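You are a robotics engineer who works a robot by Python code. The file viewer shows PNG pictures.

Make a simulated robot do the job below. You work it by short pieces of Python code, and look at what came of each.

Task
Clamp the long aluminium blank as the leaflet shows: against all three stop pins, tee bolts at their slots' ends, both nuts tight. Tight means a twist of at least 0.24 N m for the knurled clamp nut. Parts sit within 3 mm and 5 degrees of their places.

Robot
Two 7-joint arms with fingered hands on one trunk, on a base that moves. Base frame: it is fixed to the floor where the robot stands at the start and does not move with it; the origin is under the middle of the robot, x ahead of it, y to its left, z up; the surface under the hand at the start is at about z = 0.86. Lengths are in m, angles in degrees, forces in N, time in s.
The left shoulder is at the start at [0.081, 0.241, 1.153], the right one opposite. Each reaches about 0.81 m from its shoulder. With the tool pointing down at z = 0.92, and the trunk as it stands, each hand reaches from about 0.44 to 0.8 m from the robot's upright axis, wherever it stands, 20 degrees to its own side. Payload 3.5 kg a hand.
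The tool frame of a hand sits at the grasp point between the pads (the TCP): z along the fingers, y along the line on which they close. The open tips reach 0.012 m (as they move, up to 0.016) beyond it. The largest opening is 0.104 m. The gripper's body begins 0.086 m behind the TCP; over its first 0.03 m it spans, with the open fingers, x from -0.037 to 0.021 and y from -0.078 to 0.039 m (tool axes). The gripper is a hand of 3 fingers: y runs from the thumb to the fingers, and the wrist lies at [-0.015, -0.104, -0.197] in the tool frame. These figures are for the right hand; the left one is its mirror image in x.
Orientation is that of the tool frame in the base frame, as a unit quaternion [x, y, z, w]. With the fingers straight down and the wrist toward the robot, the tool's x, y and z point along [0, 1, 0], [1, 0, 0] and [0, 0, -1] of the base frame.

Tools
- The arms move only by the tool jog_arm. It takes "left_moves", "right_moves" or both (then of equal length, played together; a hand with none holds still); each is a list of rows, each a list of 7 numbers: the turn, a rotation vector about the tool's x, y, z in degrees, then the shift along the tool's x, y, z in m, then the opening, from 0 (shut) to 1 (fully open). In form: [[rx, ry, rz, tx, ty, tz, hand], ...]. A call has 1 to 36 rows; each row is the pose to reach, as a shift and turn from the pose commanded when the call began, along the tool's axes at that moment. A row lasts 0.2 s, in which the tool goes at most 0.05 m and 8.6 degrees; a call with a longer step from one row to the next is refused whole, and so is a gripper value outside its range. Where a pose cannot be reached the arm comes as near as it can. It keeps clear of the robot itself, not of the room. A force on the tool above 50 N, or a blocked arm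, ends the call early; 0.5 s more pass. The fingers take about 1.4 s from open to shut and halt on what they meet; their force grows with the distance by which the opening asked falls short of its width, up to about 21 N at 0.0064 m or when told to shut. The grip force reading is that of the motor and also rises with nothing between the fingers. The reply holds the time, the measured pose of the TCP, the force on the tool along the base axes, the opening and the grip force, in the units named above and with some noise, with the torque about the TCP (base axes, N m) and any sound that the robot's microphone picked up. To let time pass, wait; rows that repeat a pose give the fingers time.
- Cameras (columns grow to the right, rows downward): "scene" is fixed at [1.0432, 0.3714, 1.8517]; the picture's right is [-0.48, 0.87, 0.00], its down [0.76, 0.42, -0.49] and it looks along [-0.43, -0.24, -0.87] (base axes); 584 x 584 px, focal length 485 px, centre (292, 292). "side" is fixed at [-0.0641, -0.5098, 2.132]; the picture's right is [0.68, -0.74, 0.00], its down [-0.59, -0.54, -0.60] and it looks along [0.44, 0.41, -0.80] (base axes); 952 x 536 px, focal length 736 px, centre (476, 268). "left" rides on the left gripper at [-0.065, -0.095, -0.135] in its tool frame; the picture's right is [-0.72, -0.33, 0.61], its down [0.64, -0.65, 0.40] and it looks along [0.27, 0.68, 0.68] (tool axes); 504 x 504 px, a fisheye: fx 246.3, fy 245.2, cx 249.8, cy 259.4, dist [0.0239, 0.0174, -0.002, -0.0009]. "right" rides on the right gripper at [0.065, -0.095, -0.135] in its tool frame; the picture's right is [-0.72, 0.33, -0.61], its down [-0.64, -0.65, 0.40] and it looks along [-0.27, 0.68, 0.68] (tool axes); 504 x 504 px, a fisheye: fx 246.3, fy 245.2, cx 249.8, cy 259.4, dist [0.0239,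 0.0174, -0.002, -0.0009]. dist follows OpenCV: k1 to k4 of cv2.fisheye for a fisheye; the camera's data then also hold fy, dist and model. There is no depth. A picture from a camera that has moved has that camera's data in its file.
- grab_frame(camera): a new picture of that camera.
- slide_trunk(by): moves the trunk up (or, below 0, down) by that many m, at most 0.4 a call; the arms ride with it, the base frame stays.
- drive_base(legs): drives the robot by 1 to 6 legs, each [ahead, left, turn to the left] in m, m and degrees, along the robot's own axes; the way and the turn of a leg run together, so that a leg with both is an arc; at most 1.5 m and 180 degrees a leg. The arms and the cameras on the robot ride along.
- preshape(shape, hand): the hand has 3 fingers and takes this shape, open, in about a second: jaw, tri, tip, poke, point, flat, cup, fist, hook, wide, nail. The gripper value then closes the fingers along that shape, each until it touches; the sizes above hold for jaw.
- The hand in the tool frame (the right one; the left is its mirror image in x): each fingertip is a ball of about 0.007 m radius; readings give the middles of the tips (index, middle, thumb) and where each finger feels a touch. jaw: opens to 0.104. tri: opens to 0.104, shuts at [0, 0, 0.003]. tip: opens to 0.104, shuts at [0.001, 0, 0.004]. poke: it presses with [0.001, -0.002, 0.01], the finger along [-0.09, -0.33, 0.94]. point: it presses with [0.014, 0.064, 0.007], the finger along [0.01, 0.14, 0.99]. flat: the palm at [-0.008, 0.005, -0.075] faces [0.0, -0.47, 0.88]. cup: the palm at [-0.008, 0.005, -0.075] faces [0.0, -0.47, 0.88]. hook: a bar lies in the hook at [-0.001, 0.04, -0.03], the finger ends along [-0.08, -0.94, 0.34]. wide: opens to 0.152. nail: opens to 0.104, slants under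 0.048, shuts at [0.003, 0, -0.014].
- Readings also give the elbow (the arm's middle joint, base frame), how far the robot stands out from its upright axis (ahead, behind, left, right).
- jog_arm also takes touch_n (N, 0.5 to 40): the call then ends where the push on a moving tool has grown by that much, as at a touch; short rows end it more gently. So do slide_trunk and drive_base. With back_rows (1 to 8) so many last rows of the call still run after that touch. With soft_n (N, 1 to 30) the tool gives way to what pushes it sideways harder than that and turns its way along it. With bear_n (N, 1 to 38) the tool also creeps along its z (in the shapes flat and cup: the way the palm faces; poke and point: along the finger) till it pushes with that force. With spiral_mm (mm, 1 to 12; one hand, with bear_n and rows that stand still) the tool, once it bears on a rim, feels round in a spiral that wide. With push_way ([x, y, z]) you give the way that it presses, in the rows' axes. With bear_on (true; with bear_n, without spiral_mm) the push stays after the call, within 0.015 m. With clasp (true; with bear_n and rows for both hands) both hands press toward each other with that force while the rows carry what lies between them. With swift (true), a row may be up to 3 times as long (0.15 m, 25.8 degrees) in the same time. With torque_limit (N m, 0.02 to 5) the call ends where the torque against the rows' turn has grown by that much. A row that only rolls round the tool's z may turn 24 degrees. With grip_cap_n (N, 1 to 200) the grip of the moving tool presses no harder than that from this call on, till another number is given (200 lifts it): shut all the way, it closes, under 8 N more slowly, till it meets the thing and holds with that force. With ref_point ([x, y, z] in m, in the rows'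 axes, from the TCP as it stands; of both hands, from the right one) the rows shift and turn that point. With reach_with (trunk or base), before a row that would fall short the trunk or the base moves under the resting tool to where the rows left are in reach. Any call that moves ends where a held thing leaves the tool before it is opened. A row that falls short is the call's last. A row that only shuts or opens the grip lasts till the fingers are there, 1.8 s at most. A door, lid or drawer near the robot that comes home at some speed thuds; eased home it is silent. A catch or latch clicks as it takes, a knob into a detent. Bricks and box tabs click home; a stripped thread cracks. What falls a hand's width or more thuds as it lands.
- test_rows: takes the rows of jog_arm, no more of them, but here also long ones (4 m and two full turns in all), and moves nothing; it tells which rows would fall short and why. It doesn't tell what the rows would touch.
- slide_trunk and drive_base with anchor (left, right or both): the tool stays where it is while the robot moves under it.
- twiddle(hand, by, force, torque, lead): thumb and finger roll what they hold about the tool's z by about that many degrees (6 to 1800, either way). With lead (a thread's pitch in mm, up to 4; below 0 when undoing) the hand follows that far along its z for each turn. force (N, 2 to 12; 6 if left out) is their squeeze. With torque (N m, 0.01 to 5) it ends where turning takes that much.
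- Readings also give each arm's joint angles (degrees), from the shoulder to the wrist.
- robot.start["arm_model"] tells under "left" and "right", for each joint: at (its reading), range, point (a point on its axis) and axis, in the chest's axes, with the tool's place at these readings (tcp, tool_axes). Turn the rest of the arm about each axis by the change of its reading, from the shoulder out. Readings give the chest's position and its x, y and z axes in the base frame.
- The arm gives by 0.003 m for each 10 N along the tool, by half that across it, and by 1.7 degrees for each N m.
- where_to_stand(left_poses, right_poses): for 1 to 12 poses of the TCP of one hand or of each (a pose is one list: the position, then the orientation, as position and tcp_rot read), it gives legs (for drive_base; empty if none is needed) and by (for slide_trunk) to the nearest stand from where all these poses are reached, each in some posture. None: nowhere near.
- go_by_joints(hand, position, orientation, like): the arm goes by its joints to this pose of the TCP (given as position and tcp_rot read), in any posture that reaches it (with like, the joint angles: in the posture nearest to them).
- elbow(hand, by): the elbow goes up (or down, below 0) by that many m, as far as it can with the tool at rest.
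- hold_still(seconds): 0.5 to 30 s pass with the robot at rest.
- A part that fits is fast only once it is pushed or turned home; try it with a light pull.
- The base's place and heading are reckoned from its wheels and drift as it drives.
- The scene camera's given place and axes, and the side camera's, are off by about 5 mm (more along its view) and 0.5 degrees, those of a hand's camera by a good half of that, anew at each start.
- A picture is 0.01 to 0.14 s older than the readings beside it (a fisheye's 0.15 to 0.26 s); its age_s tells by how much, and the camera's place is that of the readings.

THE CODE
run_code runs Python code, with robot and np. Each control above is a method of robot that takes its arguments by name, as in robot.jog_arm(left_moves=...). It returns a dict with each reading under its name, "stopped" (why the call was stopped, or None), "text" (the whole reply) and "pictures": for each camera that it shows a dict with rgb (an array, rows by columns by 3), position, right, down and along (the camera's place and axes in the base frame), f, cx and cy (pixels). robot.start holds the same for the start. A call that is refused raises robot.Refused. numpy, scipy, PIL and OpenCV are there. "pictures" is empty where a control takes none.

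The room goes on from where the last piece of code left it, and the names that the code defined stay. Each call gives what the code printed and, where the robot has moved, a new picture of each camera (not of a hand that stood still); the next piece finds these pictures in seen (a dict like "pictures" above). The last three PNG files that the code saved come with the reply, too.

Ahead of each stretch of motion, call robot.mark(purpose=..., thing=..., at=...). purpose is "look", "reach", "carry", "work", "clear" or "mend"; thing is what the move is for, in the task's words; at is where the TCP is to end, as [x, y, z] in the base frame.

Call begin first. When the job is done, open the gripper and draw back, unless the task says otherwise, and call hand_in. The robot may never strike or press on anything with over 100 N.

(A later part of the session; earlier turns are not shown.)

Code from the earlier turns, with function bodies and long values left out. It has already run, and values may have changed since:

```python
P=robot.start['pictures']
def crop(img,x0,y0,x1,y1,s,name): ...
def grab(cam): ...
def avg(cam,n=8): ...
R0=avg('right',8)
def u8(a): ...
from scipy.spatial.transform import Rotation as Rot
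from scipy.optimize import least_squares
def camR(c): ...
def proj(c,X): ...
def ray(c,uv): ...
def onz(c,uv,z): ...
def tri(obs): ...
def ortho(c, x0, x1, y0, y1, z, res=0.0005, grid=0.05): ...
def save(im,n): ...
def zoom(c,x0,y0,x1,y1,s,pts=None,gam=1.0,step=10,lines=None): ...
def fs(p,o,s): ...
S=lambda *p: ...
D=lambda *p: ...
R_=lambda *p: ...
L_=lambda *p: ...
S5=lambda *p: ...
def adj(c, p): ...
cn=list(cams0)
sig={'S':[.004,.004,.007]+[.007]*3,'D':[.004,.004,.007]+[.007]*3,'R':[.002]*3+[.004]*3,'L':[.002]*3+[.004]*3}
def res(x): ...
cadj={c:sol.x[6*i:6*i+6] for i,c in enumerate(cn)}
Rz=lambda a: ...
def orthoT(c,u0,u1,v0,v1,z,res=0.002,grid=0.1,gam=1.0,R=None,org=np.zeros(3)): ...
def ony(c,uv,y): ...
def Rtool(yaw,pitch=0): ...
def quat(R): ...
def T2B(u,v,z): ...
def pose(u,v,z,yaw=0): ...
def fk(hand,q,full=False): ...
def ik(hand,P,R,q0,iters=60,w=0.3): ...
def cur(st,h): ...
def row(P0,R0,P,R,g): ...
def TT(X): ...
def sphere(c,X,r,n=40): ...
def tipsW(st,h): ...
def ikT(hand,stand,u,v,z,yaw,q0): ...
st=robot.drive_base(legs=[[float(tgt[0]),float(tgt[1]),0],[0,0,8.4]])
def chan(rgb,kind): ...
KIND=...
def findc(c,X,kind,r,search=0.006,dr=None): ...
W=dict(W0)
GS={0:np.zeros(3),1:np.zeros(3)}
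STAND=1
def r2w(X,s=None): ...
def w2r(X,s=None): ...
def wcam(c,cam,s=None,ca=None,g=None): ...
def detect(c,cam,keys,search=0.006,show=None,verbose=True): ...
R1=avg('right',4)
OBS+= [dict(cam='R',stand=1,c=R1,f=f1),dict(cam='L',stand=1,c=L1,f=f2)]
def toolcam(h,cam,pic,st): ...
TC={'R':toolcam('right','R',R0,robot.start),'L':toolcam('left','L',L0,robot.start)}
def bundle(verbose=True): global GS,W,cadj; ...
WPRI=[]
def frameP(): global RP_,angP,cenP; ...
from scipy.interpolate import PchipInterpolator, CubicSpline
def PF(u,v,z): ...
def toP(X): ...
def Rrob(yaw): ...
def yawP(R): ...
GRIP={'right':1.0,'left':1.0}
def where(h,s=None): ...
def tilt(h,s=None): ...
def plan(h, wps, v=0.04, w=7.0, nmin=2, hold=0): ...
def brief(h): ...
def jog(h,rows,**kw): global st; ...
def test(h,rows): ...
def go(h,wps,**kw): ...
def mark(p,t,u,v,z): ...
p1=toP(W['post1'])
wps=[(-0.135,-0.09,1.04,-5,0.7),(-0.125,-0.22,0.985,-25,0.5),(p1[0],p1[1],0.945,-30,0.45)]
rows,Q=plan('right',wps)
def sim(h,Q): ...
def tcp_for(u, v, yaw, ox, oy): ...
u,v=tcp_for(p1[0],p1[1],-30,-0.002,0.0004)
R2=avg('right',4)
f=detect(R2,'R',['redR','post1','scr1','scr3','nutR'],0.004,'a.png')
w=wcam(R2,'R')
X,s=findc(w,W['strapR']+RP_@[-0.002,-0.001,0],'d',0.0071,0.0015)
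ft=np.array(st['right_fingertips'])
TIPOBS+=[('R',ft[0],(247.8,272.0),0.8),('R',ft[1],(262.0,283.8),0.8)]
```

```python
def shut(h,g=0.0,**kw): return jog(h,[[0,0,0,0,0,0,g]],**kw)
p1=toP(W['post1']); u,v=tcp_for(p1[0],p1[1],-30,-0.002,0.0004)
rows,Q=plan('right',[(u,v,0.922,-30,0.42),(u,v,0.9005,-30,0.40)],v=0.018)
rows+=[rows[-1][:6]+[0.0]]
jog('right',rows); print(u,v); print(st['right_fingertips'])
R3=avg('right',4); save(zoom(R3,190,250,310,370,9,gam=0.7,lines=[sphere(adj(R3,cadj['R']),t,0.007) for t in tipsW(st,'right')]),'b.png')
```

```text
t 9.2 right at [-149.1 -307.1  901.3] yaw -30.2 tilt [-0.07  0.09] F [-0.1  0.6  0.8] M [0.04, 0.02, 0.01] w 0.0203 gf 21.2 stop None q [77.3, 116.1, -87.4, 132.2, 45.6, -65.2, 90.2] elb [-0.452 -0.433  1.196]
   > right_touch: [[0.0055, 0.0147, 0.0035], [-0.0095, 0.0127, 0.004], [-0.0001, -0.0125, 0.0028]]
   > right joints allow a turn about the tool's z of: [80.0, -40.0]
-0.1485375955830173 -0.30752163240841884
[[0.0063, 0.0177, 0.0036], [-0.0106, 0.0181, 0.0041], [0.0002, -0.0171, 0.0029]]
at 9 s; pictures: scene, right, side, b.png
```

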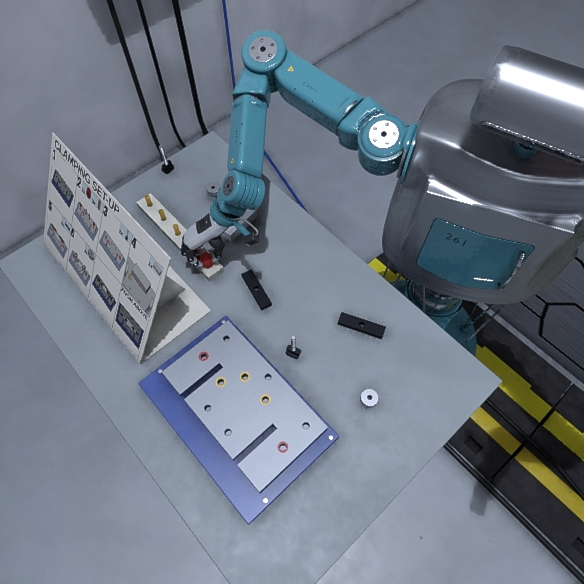

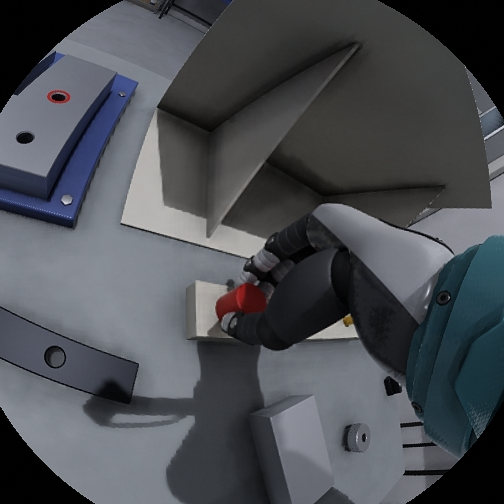

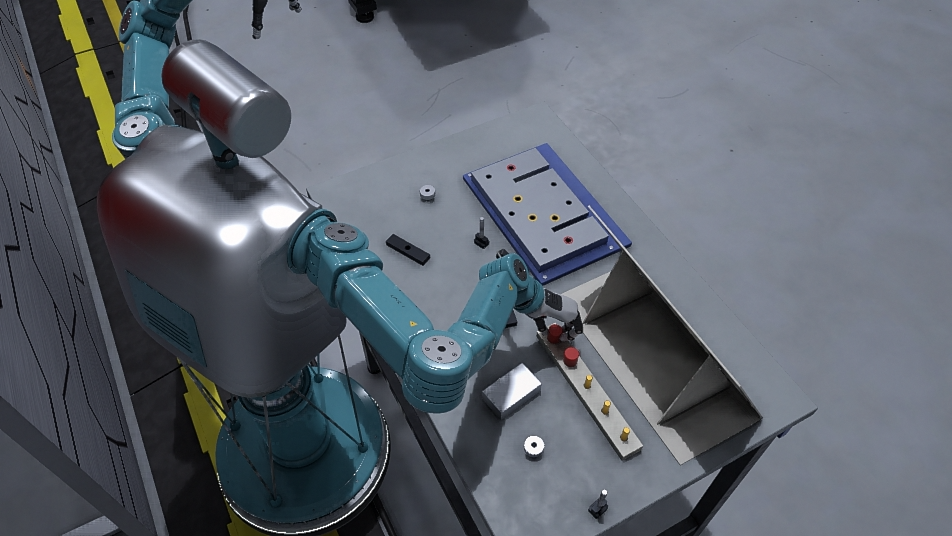

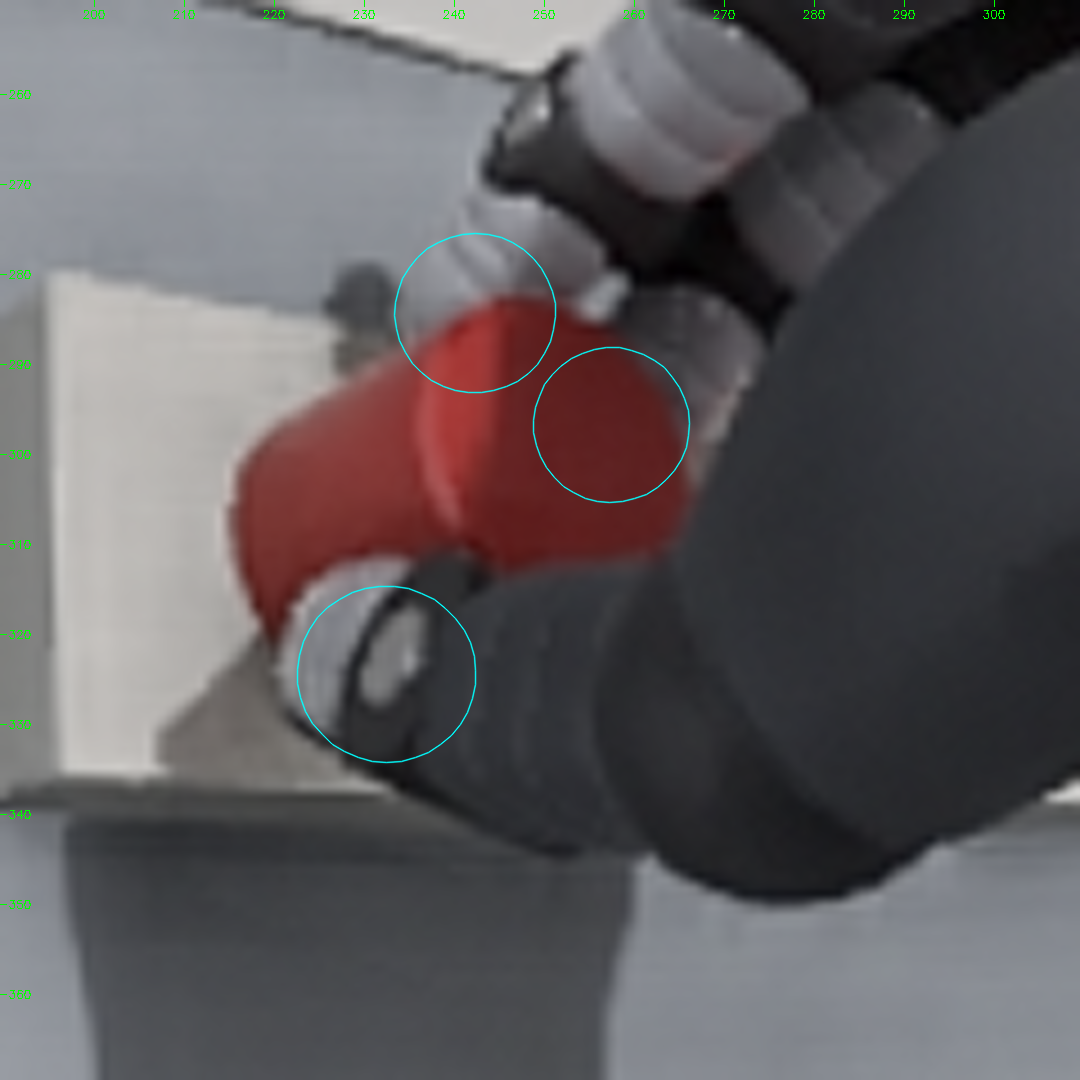

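```python
OBS.append(dict(cam='R',stand=1,c=R3,f=detect(R3,'R',['redR','scr1','scr3','nutR'],0.003)))
pg,yg=where('right'); print(pg)
u,v=tcp_for(0,-0.124,-30,-0.002,0.0004)
mark('carry','red heel post',u,v,0.917)
go('right',[(pg[0],pg[1],0.925,-30,0),(-0.135,-0.275,0.952,-30,0),(-0.10,-0.185,0.96,-30,0),(-0.03,-0.133,0.957,-30,0),(u,v,0.945,-30,0)],v=0.035)
R4=avg('right',4); S4=avg('scene',4)
save(np.hstack([zoom(R4,160,250,290,380,7,gam=0.7),zoom(S4,170,310,235,375,14,gam=0.7)]),'b.png')
f=detect(R4,'R',['redR','redL','yA','yB','yC','h1','h2','h3','h4','h5','scr1','scr2','scr3','nutL'],0.004,'a.png')
```

```text
redR [3.3149 1.4357] 4.6 [58.3 96.5]
scr1 [2.9045 1.2444] 6.1 [ 66.3 198.9]
scr3 [0.9341 3.7983] 1.2 [118.8  93.8]
nutR [ 1.2679 -0.7857] 5.2 [363.4 437.3]
[-0.1491 -0.3071  0.9013]
10 rows: every row is in reach
t 11.6 right at [   2.1 -121.9  944.7] yaw -29.9 tilt [ 0.07 -0.09] F [-0.4  0.6 -1.8] M [0.01, 0.02, -0.02] w 0.0198 gf 21.0 stop None q [83.6, 68.7, -71.4, 104.2, 47.9, -94.7, 88.5] elb [-0.259 -0.315  1.124]
   > right_touch: [[0.0046, 0.0142, 0.0035], [-0.0095, 0.0128, 0.0038], [0.0002, -0.0118, 0.0032]]
   > right joints allow a turn about the tool's z of: [110.0, -160.0]
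redR [2.2217 2.0166] 3.5 [211.8 315.6]
redL [-3.3189  3.7346] 0.0 [-93.9 256.3]
yA [1.3382 1.5072] 6.6 [136.1 295.2]
yB [1.6071 1.4924] 6.0 [ 99.1 347.9]
yC [1.2281 1.3645] 4.6 [  6.9 332.8]
h1 [2.3466 2.4282] 3.9 [213.8 384.6]
h2 [0.4197 1.8832] 3.7 [ 47.4 395.7]
h3 [ 3.7927 -3.5747] 2.5 [-109.5  334.8]
h4 [1.5573 2.1089] 5.8 [115.6 230. ]
h5 [0.3298 0.5863] 6.8 [ 43.4 211.7]
scr1 [-1.458   0.8799] 0.3 [245.4 410. ]
scr2 [ 5.8297 -2.887 ] 0.3 [-139.7  354.7]
scr3 [-4.8343  3.0647] 0.9 [232.7 259.2]
nutL [-2.887  -5.8297] 0.0 [-126.2  517.7]
at 12 s; pictures: scene, right, side, b.png, a.png
```

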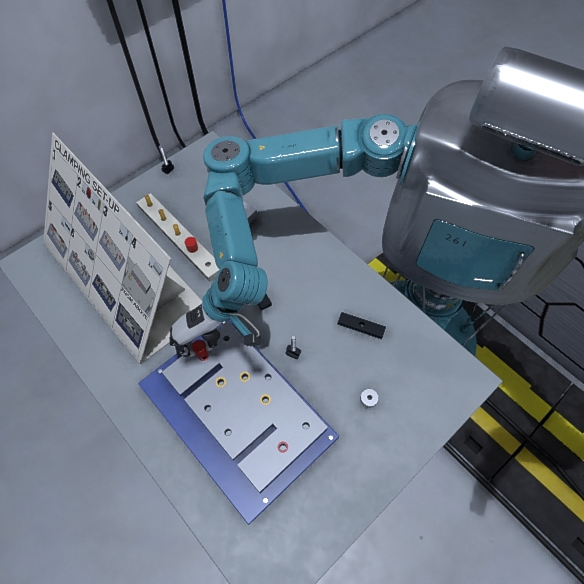

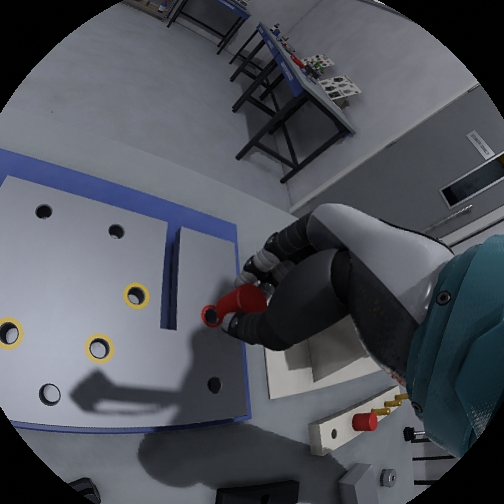

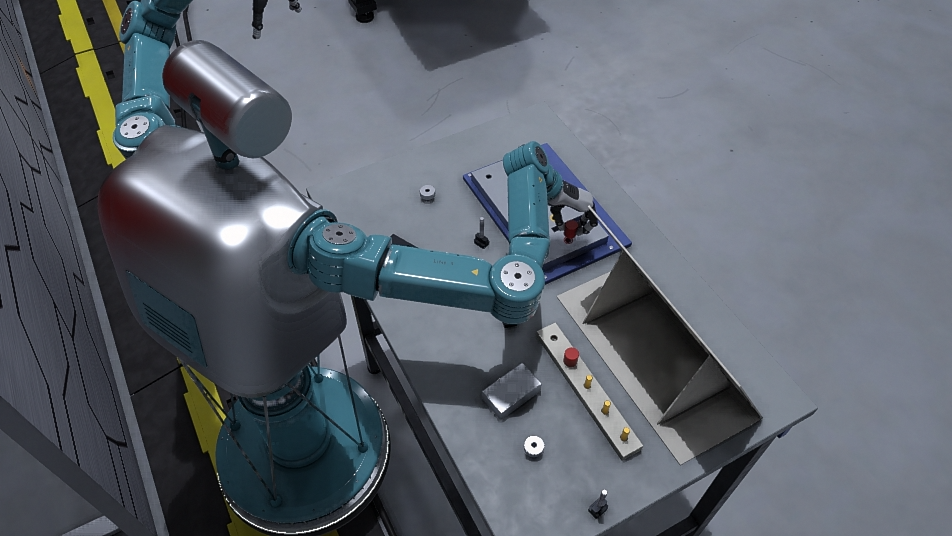

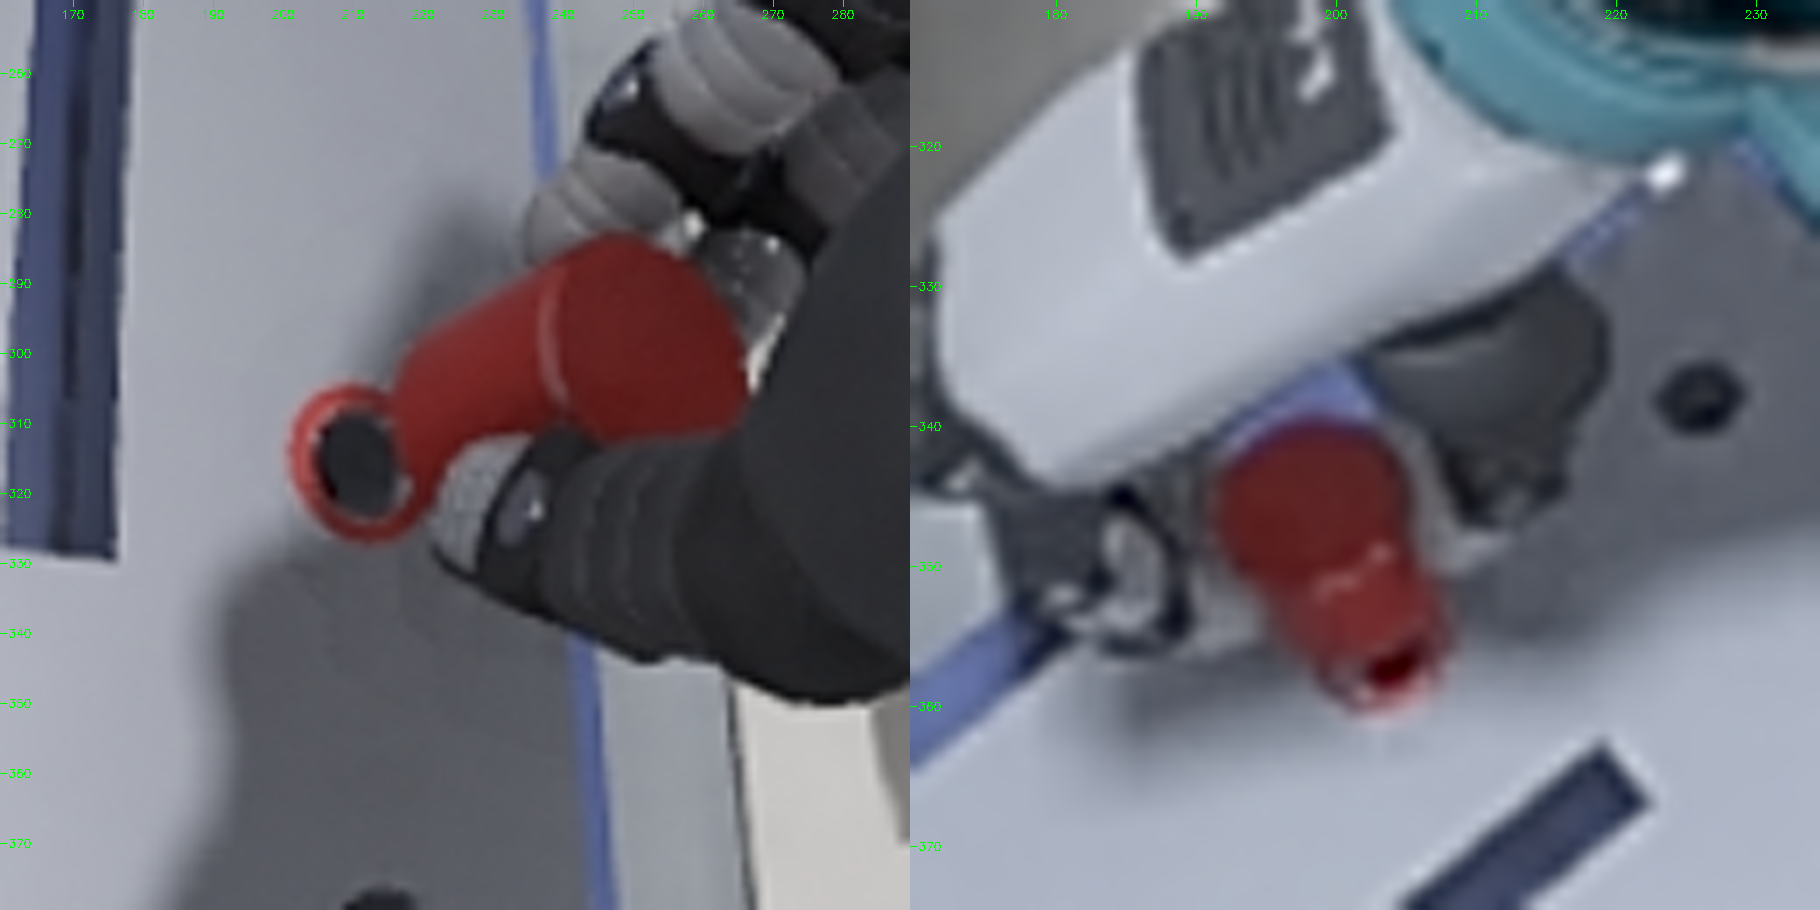

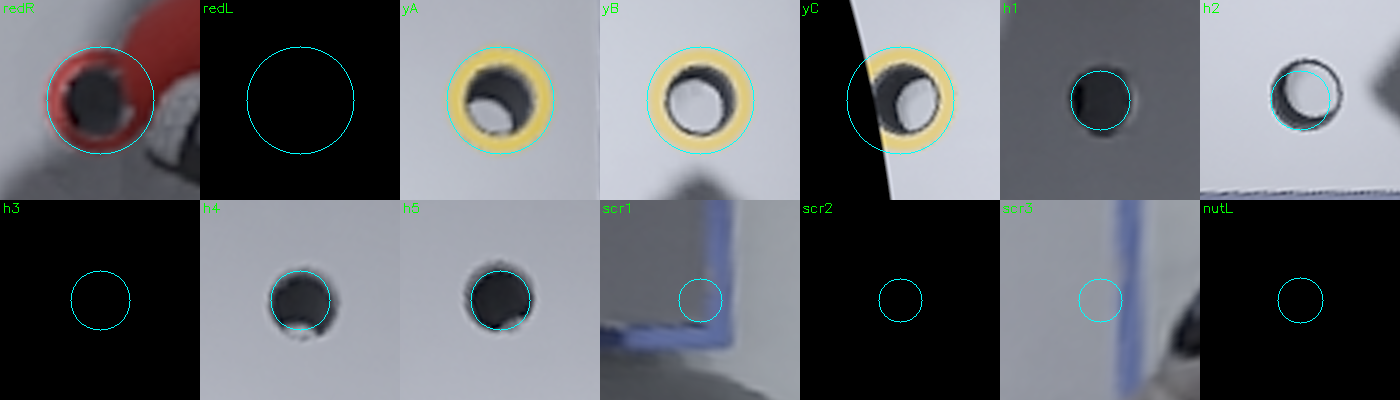

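```python
print(st['text'])
c=st['pictures']['right']; print(c['position'],c['along'],c['age_s']); detect(c,'R',['yA','yB'],0.004)
for i in range(3):
    r=robot.grab_frame(camera='right'); c=r['pictures']['right']; print(r.keys() if i==0 else '',c['position'],c['along'],c['right'],c['age_s']); detect(c,'R',['yA','yB'],0.004)
c=seen['right']; print(c['position'],c['along'],c['age_s']); detect(c,'R',['yA','yB'],0.004)
P,R=cur(st,'right'); print(P+R@[0.065,-0.095,-0.135])
for c in (R0,R1,R2,R3,R4): print(c['position'],c['age_s'])
```

```text
clock: 11.6
left_position: [0.6403, 0.7228, 1.2004]
left_tcp_rot: [0.654, 0.756, 0.0, 0.0]
left_contact_force: [0.7, 0.5, -0.3]
left_moment: [0.02, -0.01, 0.04]
left_grip_width: 0.1037
left_grip_force: 0.0
left_shape: jaw
left_fingertips: [[-0.0066, 0.0585, 0.0033], [0.011, 0.0595, 0.0041], [0.0003, -0.0591, 0.0021]]
left_joint angles: [107.9, 49.4, -46.5, 111.5, 79.1, -115.3, 52.6]
left_elbow: [0.4375, 0.8973, 1.2004]
right_position: [0.8051, 0.0249, 0.9447]
right_tcp_rot: [0.937, 0.35, 0.0, 0.001]
right_contact_force: [-0.2, 0.7, -1.8]
right_moment: [0.01, 0.02, -0.02]
right_grip_width: 0.0198
right_grip_force: 21.0
right_shape: jaw
right_fingertips: [[0.0063, 0.0177, 0.0036], [-0.012, 0.017, 0.0039], [0.0002, -0.0171, 0.0029]]
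right_touch: [[0.0046, 0.0142, 0.0035], [-0.0095, 0.0128, 0.0038], [0.0002, -0.0118, 0.0032]]
right_joint angles: [83.6, 68.7, -71.4, 104.2, 47.9, -94.7, 88.5]
right_elbow: [0.4955, -0.0726, 1.1244]
right joints allow a turn about the tool's z of: [110.0, -160.0]
trunk travel left (down, up): [-0.25, 0.504]
robot x, y, heading: [0.2128, 0.4046, 8.1]
stands out: [0.568, 0.24, 0.533, 0.58]
chest position: [0.2774, 0.4132, 1.1543]
chest axes: [[0.975, 0.1408, -0.1721], [-0.1429, 0.9897, 0.0001], [0.1704, 0.0245, 0.9851]]
Traceback (most recent call last):
  File "code21", line 3, in <module>
    c=st['pictures']['right']; print(c['position'],c['along'],c['age_s']); detect(c,'R',['yA','yB'],0.004)
      ~~~~~~~~~~~~~~^^^^^^^^^
KeyError: 'right'
at 12 s; pictures: none, as the robot has not moved
```

```python
for i in range(3):
    r=robot.grab_frame(camera='right'); c=r['pictures']['right']; print(r.keys() if i==0 else '',c['position'],c['along'],c['right'],c['age_s']); detect(c,'R',['yA','yB'],0.004)
c=seen['right']; print(c['position'],c['along'],c['age_s']); detect(c,'R',['yA','yB'],0.004)
P,R=cur(st,'right'); print(P+R@[0.065,-0.095,-0.135], R@TC['R']['along'])
for c in (R0,R1,R2,R3,R4): print(c['position'],c['age_s'])
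```

```text
dict_keys(['stopped', 'text', 'taken', 'pictures']) [0.7909 0.1389 1.0787] [ 0.2448 -0.6927 -0.6784] [-0.3281 -0.7176  0.6143] 0.201
yA [1.3382 1.5072] 6.8 [136.1 295.2]
yB [1.623  1.4451] 6.2 [ 99.2 347.9]
 [0.7909 0.1389 1.0787] [ 0.2448 -0.6927 -0.6784] [-0.3281 -0.7176  0.6143] 0.201
yA [1.3382 1.5072] 6.5 [136.1 295.2]
yB [1.623  1.4451] 5.9 [ 99.2 347.9]
 [0.7909 0.1389 1.0787] [ 0.2448 -0.6927 -0.6784] [-0.3281 -0.7176  0.6143] 0.201
yA [1.3382 1.5072] 6.5 [136.1 295.2]
yB [1.623  1.4451] 5.9 [ 99.2 347.9]
[0.7909 0.1389 1.0787] [ 0.2448 -0.6927 -0.6784] 0.201
yA [1.3382 1.5072] 6.2 [136.1 295.2]
yB [1.6071 1.4924] 5.7 [ 99.1 347.9]
[0.7918 0.1395 1.0795] [ 0.2467 -0.6934 -0.677 ]
[ 0.3193 -0.1568  1.2454] 0.204
[0.5576 0.2953 1.2471] 0.223
[0.5889 0.0126 1.0735] 0.221
[0.5903 0.0138 1.0374] 0.21
[0.7909 0.1389 1.0787] 0.201
at 12 s; pictures: none, as the robot has not moved
```

```python
import inspect
def bundle(verbose=True):
    global cadj,GS,W
    names=[k for k in W if any(k in o['f'] for o in OBS)]; ns=sorted(s for s in GS if s>0); ho=[i for i,o in enumerate(OBS) if o['cam'] in 'RL']
    n0=24+3*len(ns); n1=n0+6*len(ho)
    x0=np.r_[np.concatenate([cadj[c] for c in cn]),np.concatenate([GS[s] for s in ns]),np.concatenate([OBS[i].get('e',np.zeros(6)) for i in ho]),np.concatenate([W[k] for k in names])]
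    se=np.concatenate([[OBS[i].get('sig',.0005)]*3+[.0012]*3 for i in ho])
    idx=[[names.index(k) for k in o['f']] for o in OBS]; UV=[np.array(list(o['f'].values())) for o in OBS]
    def res(x,split=False):
        X=x[n1:].reshape(-1,3); r=[]
        for i,o in enumerate(OBS):
            ca=x[6*cn.index(o['cam']):][:6]
            if i in ho: ca=ca+x[n0+6*ho.index(i):][:6]
            g=np.zeros(3) if o['stand']==0 else x[24+3*ns.index(o['stand']):][:3]
            w=wcam(o['c'],o['cam'],ca=ca,g=g)
            r.append(((proj(w,X[idx[i]])-UV[i])/0.25).ravel())
        if split: return r
        for cam,p,uv,s in TIPOBS: r.append((proj(adj(TC[cam],x[6*cn.index(cam):][:6]),p)-uv)/s)
        for i,c in enumerate(cn): r.append(x[6*i:6*i+6]/sig[c])
        r.append(x[n0:n1]/se); r.append(x[24:n0]/0.03)
        for k,z,s in WPRI: r.append([(X[names.index(k)][2]-z)/s])
        pz=X[[names.index(k) for k in ['redR','redL','yA','yB','yC']],2]; r.append((pz-pz.mean())/0.0001)
        return np.concatenate(r)
    sol=least_squares(res,x0,loss='soft_l1',f_scale=2,x_scale=0.001,max_nfev=10); x=sol.x
    cadj={c:x[6*i:6*i+6] for i,c in enumerate(cn)}
    for j,s in enumerate(ns): GS[s]=x[24+3*j:27+3*j]
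    for j,i in enumerate(ho): OBS[i]['e']=x[n0+6*j:n0+6*j+6]
    W.update(zip(names,x[n1:].reshape(-1,3))); frameP()
    if verbose:
        print('rms px',[round(float(np.sqrt(np.mean(a**2))*.25),2) for a in res(x,True)]); print('R',cadj['R'],'L',cadj['L'],GS,angP,cenP)
        print('pic errs mm',[np.round(OBS[i]['e']*1000,1) for i in ho[-4:]])
def frameP():
    global angP,cenP,RP_
    ks=['redR','redL','yA','yB','yC']; A=np.array([[0,-.124],[0,.124],[.0083,-.056],[-.035,-.032],[-.035,.032]]); B=np.array([W[k][:2] for k in ks])
    a=A-A.mean(0); b=B-B.mean(0); th=np.arctan2((a[:,0]*b[:,1]-a[:,1]*b[:,0]).sum(),(a*b).sum())
    angP=np.degrees(th); RP_=Rz(angP); cenP=np.r_[B.mean(0)-RP_[:2,:2]@A.mean(0),np.mean([W[k][2] for k in ks])]
OBS[6]['sig']=0.004; OBS[7]['f'].pop('scr3')
OBS.append(dict(cam='R',stand=1,c=R4,sig=0.004,f={k:f[k] for k in ['yA','yB','yC']}))
bundle()
for k in ['post1','post2','pin1','pin2','pin3','redR','redL','yA','yB','yC']: print(k,toP(W[k])*1000)
print(where('right'))
# where the post sits in the hand: circle of its top face in the tool frame
def tcam(c,cam):
    d=dict(c); d.update({k:TC[cam][k] for k in ('position','right','down','along')}); return adj(d,cadj[cam])
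def circ(c,X,r,n=40):
    t=np.linspace(0,2*np.pi,n); return proj(c,np.asarray(X)+r*np.c_[np.cos(t),np.sin(t),0*t])
tc=tcam(R4,'R')
for z in [-0.003,-0.005,-0.007]:
    print(z,findc(tc,np.array([-0.002,0,z]),'r',0.013,0.003))
save(zoom(R4,190,260,290,350,10,gam=0.7,lines=[circ(tc,[-.002,.0004,-.005],.013),circ(tc,[-.002,.0004,.020],.013)]),'a.png')
```

```text
rms px [0.13, 0.12, 0.16, 0.11, 0.13, 0.09, 0.16, 0.08, 0.03]
R [-0.      0.002  -0.0042  0.0018  0.0002 -0.0048] L [ 0.0018  0.0011  0.0008 -0.0004  0.0009  0.004 ] {0: array([0., 0., 0.]), 1: array([0.0001, 0.0045, 0.0065])} -18.685713851761985 [0.8439 0.1462 0.8989]
pic errs mm [array([-0.2, -0.5,  0.2, -0.4,  0.8,  1.9]), array([-0.7, -1.3, -0. ,  0.3, -0.1, -0.1]), array([-0.1,  0.9,  0.2,  0.3,  0.1,  0.3]), array([ 0.7,  0.4, -0.1,  0.1, -0.1, -0. ])]
post1 [-149.0999 -309.4636  907.4715]
post2 [-149.3808 -369.6792  906.8621]
pin1 [-149.2911 -429.8289  909.4983]
pin2 [-149.5483 -489.5008  909.2745]
pin3 [-149.0146 -549.1653  908.9181]
redR [  -0.1127 -123.795   898.8385]
redL [  0.0162 123.6967 898.8578]
yA [  8.3226 -55.8881 898.8539]
yB [-34.7548 -31.9728 898.8572]
yC [-35.1712  31.9592 898.8507]
(array([ 0.001 , -0.1222,  0.9447]), np.float64(-29.977517049835086))
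-0.003 (array([-0.0012,  0.0036, -0.003 ]), np.float32(1.4227434))
-0.005 (array([-0.0024,  0.0036, -0.005 ]), np.float32(1.9744462))
-0.007 (array([-0.0016,  0.0027, -0.007 ]), np.float32(2.0688553))
at 12 s; pictures: a.png
```

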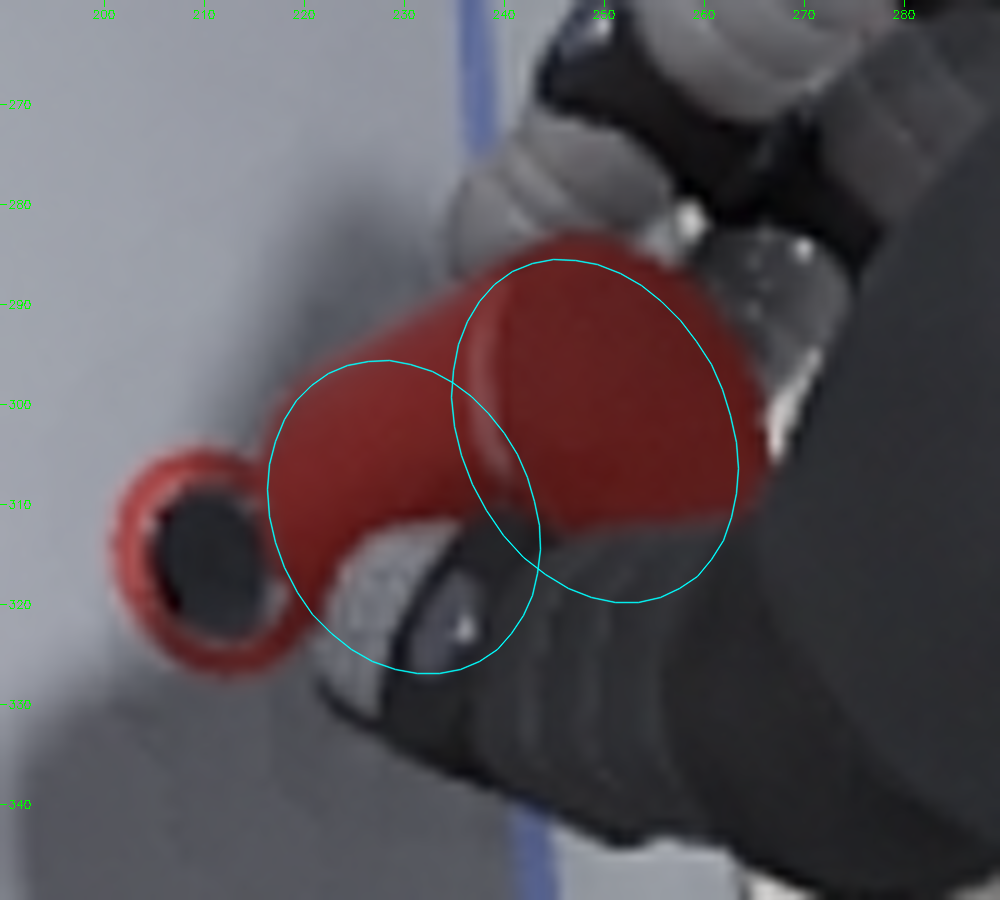

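```python
def plan(h,wps,v=0.04,w=7.0,nmin=2,hold=0,tail=(0.7,0.35,0.1,0.01)):
    P0,R0=cur(st,h); p0,y0=where(h)
    K=np.array([list(p0)+[y0,GRIP[h]]]+[list(a) for a in wps],float)
    seg=np.maximum(np.linalg.norm(np.diff(K[:,:3],axis=0),axis=1)/v,np.abs(np.diff(K[:,3]))/w)+1e-6
    s=np.r_[0,np.cumsum(seg)]; f=PchipInterpolator(s,K)
    ss=np.linspace(0,s[-1],400); Q=f(ss)
    d=np.r_[0,np.cumsum(np.maximum(np.linalg.norm(np.diff(Q[:,:3],axis=0),axis=1)/v,np.abs(np.diff(Q[:,3]))/w)+1e-9)]
    head=[0.45,0.85] if d[-1]>2.5 else [0.6]
    sp=np.array(head+[1.0]*max(0,int(np.ceil(d[-1]-sum(head)-sum(tail))))+list(tail)); fr=np.cumsum(sp)/sp.sum()
    Q=f(np.interp(fr*d[-1],d,ss))
    E=Rot.from_matrix(R0@Rrob(y0).T).as_rotvec()
    rows=[row(P0,R0,w2r(PF(*q[:3])),Rot.from_rotvec(E*(1-a)).as_matrix()@Rrob(q[3]),float(np.clip(q[4],0,1))) for q,a in zip(Q,fr)]
    return rows+[rows[-1]]*hold,Q
def line(h,pts,yaw,g=None):
    P0,R0=cur(st,h); g=GRIP[h] if g is None else g
    return [row(P0,R0,w2r(PF(*p)),Rrob(yaw),g) for p in pts]
def go(h,wps,**kw):
    pk={k:kw.pop(k) for k in ('v','w','nmin','hold','tail') if k in kw}
    rows,Q=plan(h,wps,**pk)
    assert test(h,rows)
    return jog(h,rows,**kw)
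def tcp_from_pic(c,cam,e=None):
    w=wcam(c,cam,ca=cadj[cam]+(0 if e is None else e)); t=tcam(c,cam); R=camR(w).T@camR(t); return toP(w['position']-R@t['position'])
print(tcp_from_pic(R3,'R'),tcp_from_pic(R3,'R',OBS[7]['e']),toP(W['post1']),pg)
off=(tcp_from_pic(R3,'R',OBS[7]['e'])+pg)/2-toP(W['post1']); print(off)
u,v=toP(W['redR'])[:2]+off[:2]
zs=[0.940,0.936,0.933,0.9305,0.928,0.9255,0.923,0.921,0.919,0.9175,0.916,0.9145,0.913]
jog('right',line('right',[(u,v,z) for z in zs],-30),touch_n=4); print(u,v)
```

```text
[-0.1492 -0.3069  0.9023] [-0.15   -0.3071  0.9018] [-0.1491 -0.3095  0.9075] [-0.1491 -0.3071  0.9013]
[-0.0004  0.0024 -0.0059]
t 14.3 right at [  -0.8 -120.9  921.4] yaw -30.0 tilt [ 0.14 -0.18] F [0.9 1.6 0.6] M [0.01, -0.05, 0.0] w 0.0198 gf 21.1 stop stopped in row 11 (right hand): the force on the tool changed by as much as was asked; the commanded pose now lies on the row's line, as far along as the tool got q [80.6, 68.6, -72.2, 104.3, 46.0, -92.2, 90.5] elb [-0.26  -0.311  1.116]
   > right_touch: [[0.0049, 0.0142, 0.0037], [-0.0085, 0.0131, 0.0034], [-0.0006, -0.0113, 0.0031]]
   > right joints allow a turn about the tool's z of: [110.0, -160.0]
   > stopped in row 11 (right hand): the force on the tool changed by as much as was asked; the commanded pose now lies on the row's line, as far along as the tool got
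-0.0005623568200416193 -0.1214382607260012
at 14 s; pictures: scene, right, side
```

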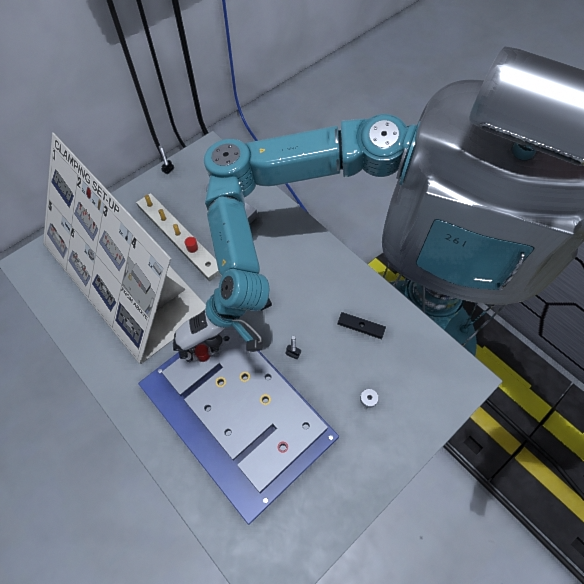

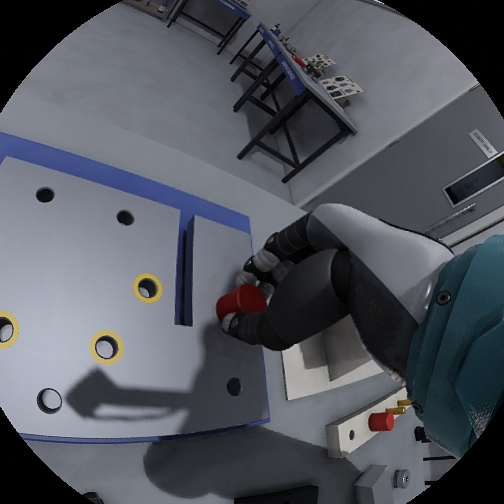

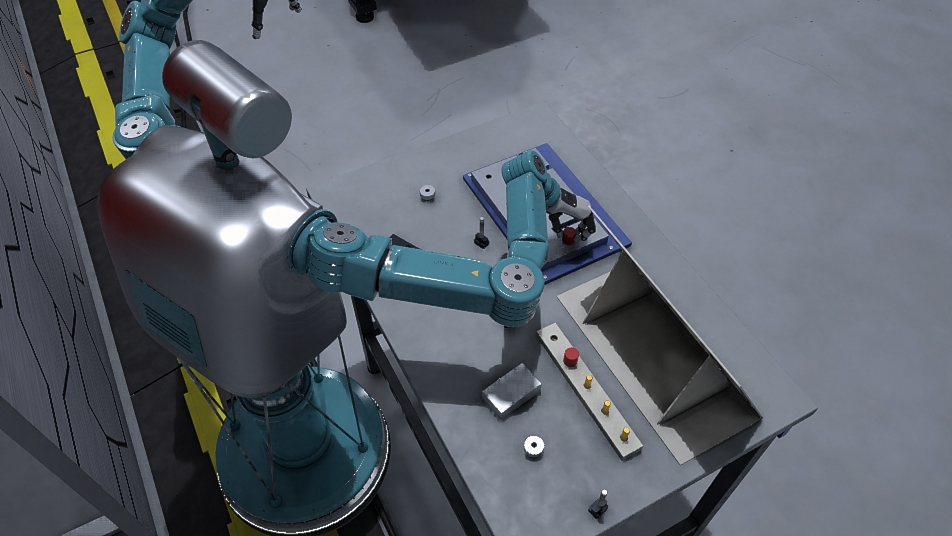

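```python
R5=avg('right',4); D5=avg('side',4); S5_=avg('scene',4)
f=detect(R5,'R',['yA','yB','yC'],0.003)
OBS.append(dict(cam='R',stand=1,c=R5,f=f))
bundle()
def pcam(o): return wcam(o['c'],o['cam'],s=o['stand'],ca=cadj[o['cam']]+o.get('e',0))
w=pcam(OBS[-1]); X=W['redR']; up=np.array([0,0,1.])
L=lambda w:[circ(w,X,.013),circ(w,X+0.028*up,.013)]
wd=wcam(D5,'D'); ws=wcam(S5_,'S')
save(np.hstack([zoom(R5,200,265,280,345,8,gam=0.7,lines=L(w)),zoom(D5,552,220,584,252,20,gam=0.7,lines=L(wd)),zoom(S5_,186,338,218,370,20,gam=0.7,lines=L(ws))]),'a.png')
```

```text
yA [-0.9001 -0.3039] 6.9 [147.6 287.4]
yB [-1.3277 -0.1316] 6.3 [106.3 346.8]
yC [-1.3147  0.6116] 4.3 [  0.1 329. ]
rms px [0.13, 0.12, 0.16, 0.11, 0.13, 0.09, 0.16, 0.09, 0.04, 0.06]
R [-0.0001  0.0021 -0.0042  0.0006  0.0004 -0.0035] L [0.0019 0.001  0.0004 0.0005 0.0005 0.0049] {0: array([0., 0., 0.]), 1: array([-0.0006,  0.0041,  0.0061])} -18.60731177624546 [0.8424 0.1462 0.8998]
pic errs mm [array([-0.7, -1.7, -0.5,  0.3, -0.2, -0.1]), array([-0.1,  0.5, -0.2,  0.2,  0.3,  0.2]), array([ 1.5,  0.6, -1.5,  0.1, -0. , -0.1]), array([-0.3, -0.4,  0.4, -0.3, -0. , -0.3])]
at 14 s; pictures: a.png
```

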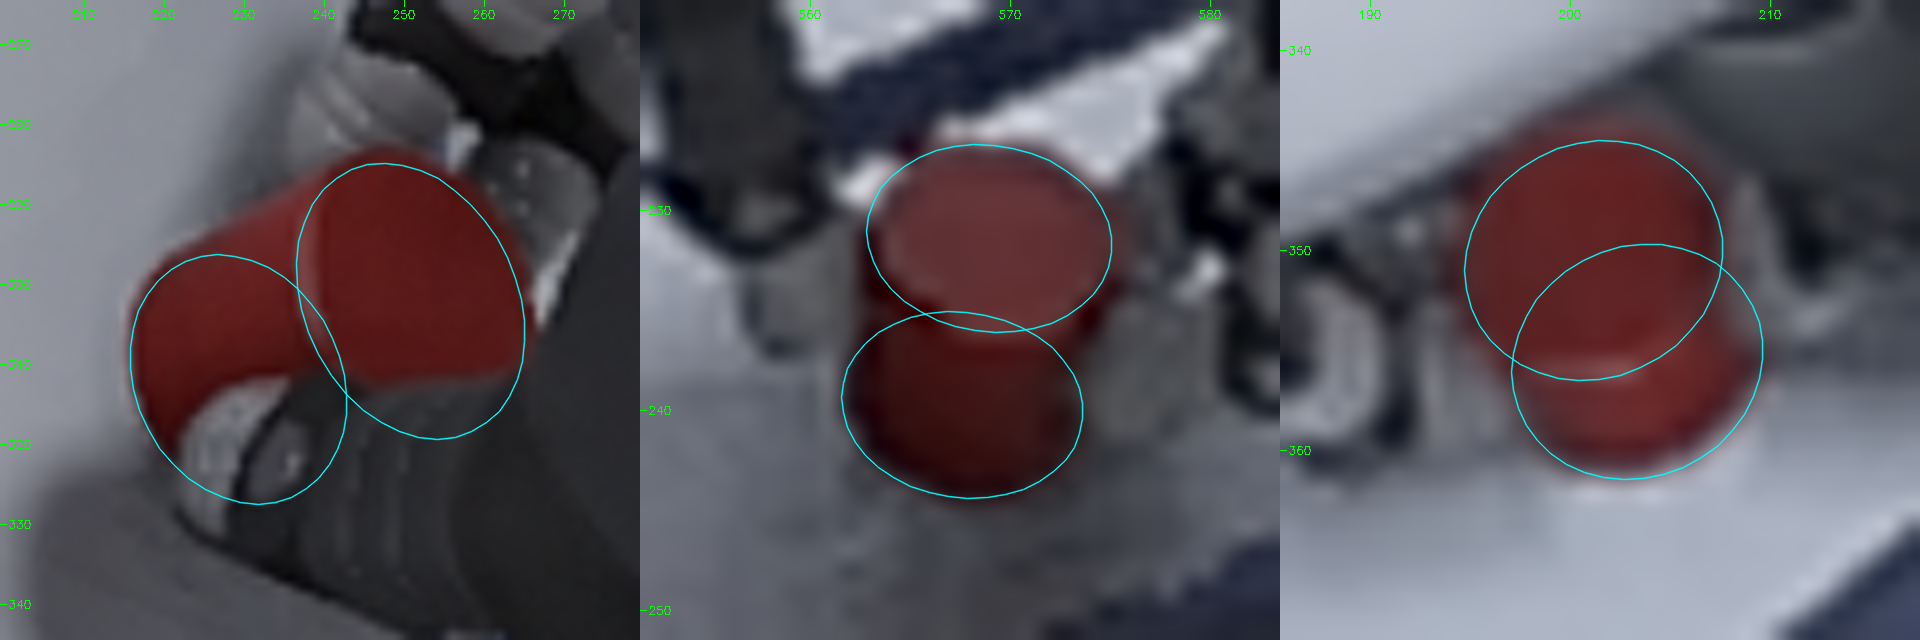

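```python
def release(h,g):
    global st
    st=robot.jog_arm(**{h+'_moves':[[0,0,0,0,0,0,g]]}); GRIP[h]=g; brief(h)
pg,_=where('right')
mark('clear','red heel post',pg[0],pg[1],0.95)
release('right',0.38)
p2=toP(W['post2']); u,v=tcp_for(p2[0],p2[1],-30,-0.002,0.0006); zg=toP(W['post1'])[2]-0.006
mark('reach','second red heel post',u,v,zg)
rows,Q=plan('right',[(pg[0],pg[1],0.945,-30,.4),(-0.04,-0.14,0.965,-30,.4),(-0.105,-0.195,0.965,-30,.4),(-0.14,-0.30,0.955,-30,.4),(u,v,0.928,-30,.4),(u,v,zg,-30,.4)],tail=(0.7,0.45,0.25,0.1))
rows+=[rows[-1][:6]+[0.0]]
assert test('right',rows); print(Q[-7:])
jog('right',rows); print(u,v,zg)
R6=avg('right',4)
f=detect(R6,'R',['scr1','nutR'],0.003)
save(np.hstack([zoom(R6,200,265,280,345,8,gam=0.7),zoom(R3,200,265,280,345,8,gam=0.7),zoom(grab('scene'),186,338,218,370,20,gam=0.7,lines=L(ws))]),'a.png')
```

```text
t 15.6 right at [  -0.5 -122.1  921.4] yaw -30.2 tilt [ 0.07 -0.09] F [ 0.4 -0.2  0.7] M [0.01, 0.02, 0.0] w 0.0375 gf 0.1 stop None q [80.6, 68.7, -72.2, 104.3, 46.1, -92.2, 90.5] elb [-0.255 -0.315  1.114]
   > left_mean force: [0.11, -0.17, -0.15]
   > right_mean force: [1.32, 0.39, 0.48]
   > right joints allow a turn about the tool's z of: [110.0, -160.0]
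14 rows: every row is in reach
[[ -0.1333  -0.2689   0.9595 -30.       0.4   ]
 [ -0.141   -0.3058   0.954  -30.       0.4   ]
 [ -0.1458  -0.3425   0.9452 -30.       0.4   ]
 [ -0.1483  -0.3654   0.9325 -30.       0.4   ]
 [ -0.1484  -0.3669   0.9156 -30.       0.4   ]
 [ -0.1484  -0.3669   0.9061 -30.       0.4   ]
 [ -0.1484  -0.3669   0.9023 -30.       0.4   ]]
t 19.9 right at [-147.3 -366.8  901.7] yaw -30.2 tilt [ 0.32 -0.03] F [-0.4  0.6 -0.5] M [-0.04, -0.02, 0.0] w 0.0203 gf 18.1 stop None q [79.3, 122.6, -90.3, 124.8, 49.6, -55.3, 78.8] elb [-0.485 -0.43   1.199]
   > right_touch: [[0.0052, 0.0124, 0.0044], [-0.0095, 0.0116, 0.0034], [0.0007, -0.0135, 0.0025]]
   > right joints allow a turn about the tool's z of: [100.0, -30.0]
-0.1484470716451017 -0.36685706817834113 0.902293188400085
scr1 [ 1.84   -1.5425] 1.7 [ -4. 176.]
nutR [-1.6318 -3.295 ] 5.4 [336.2 457. ]
at 20 s; pictures: scene, right, side, a.png
```

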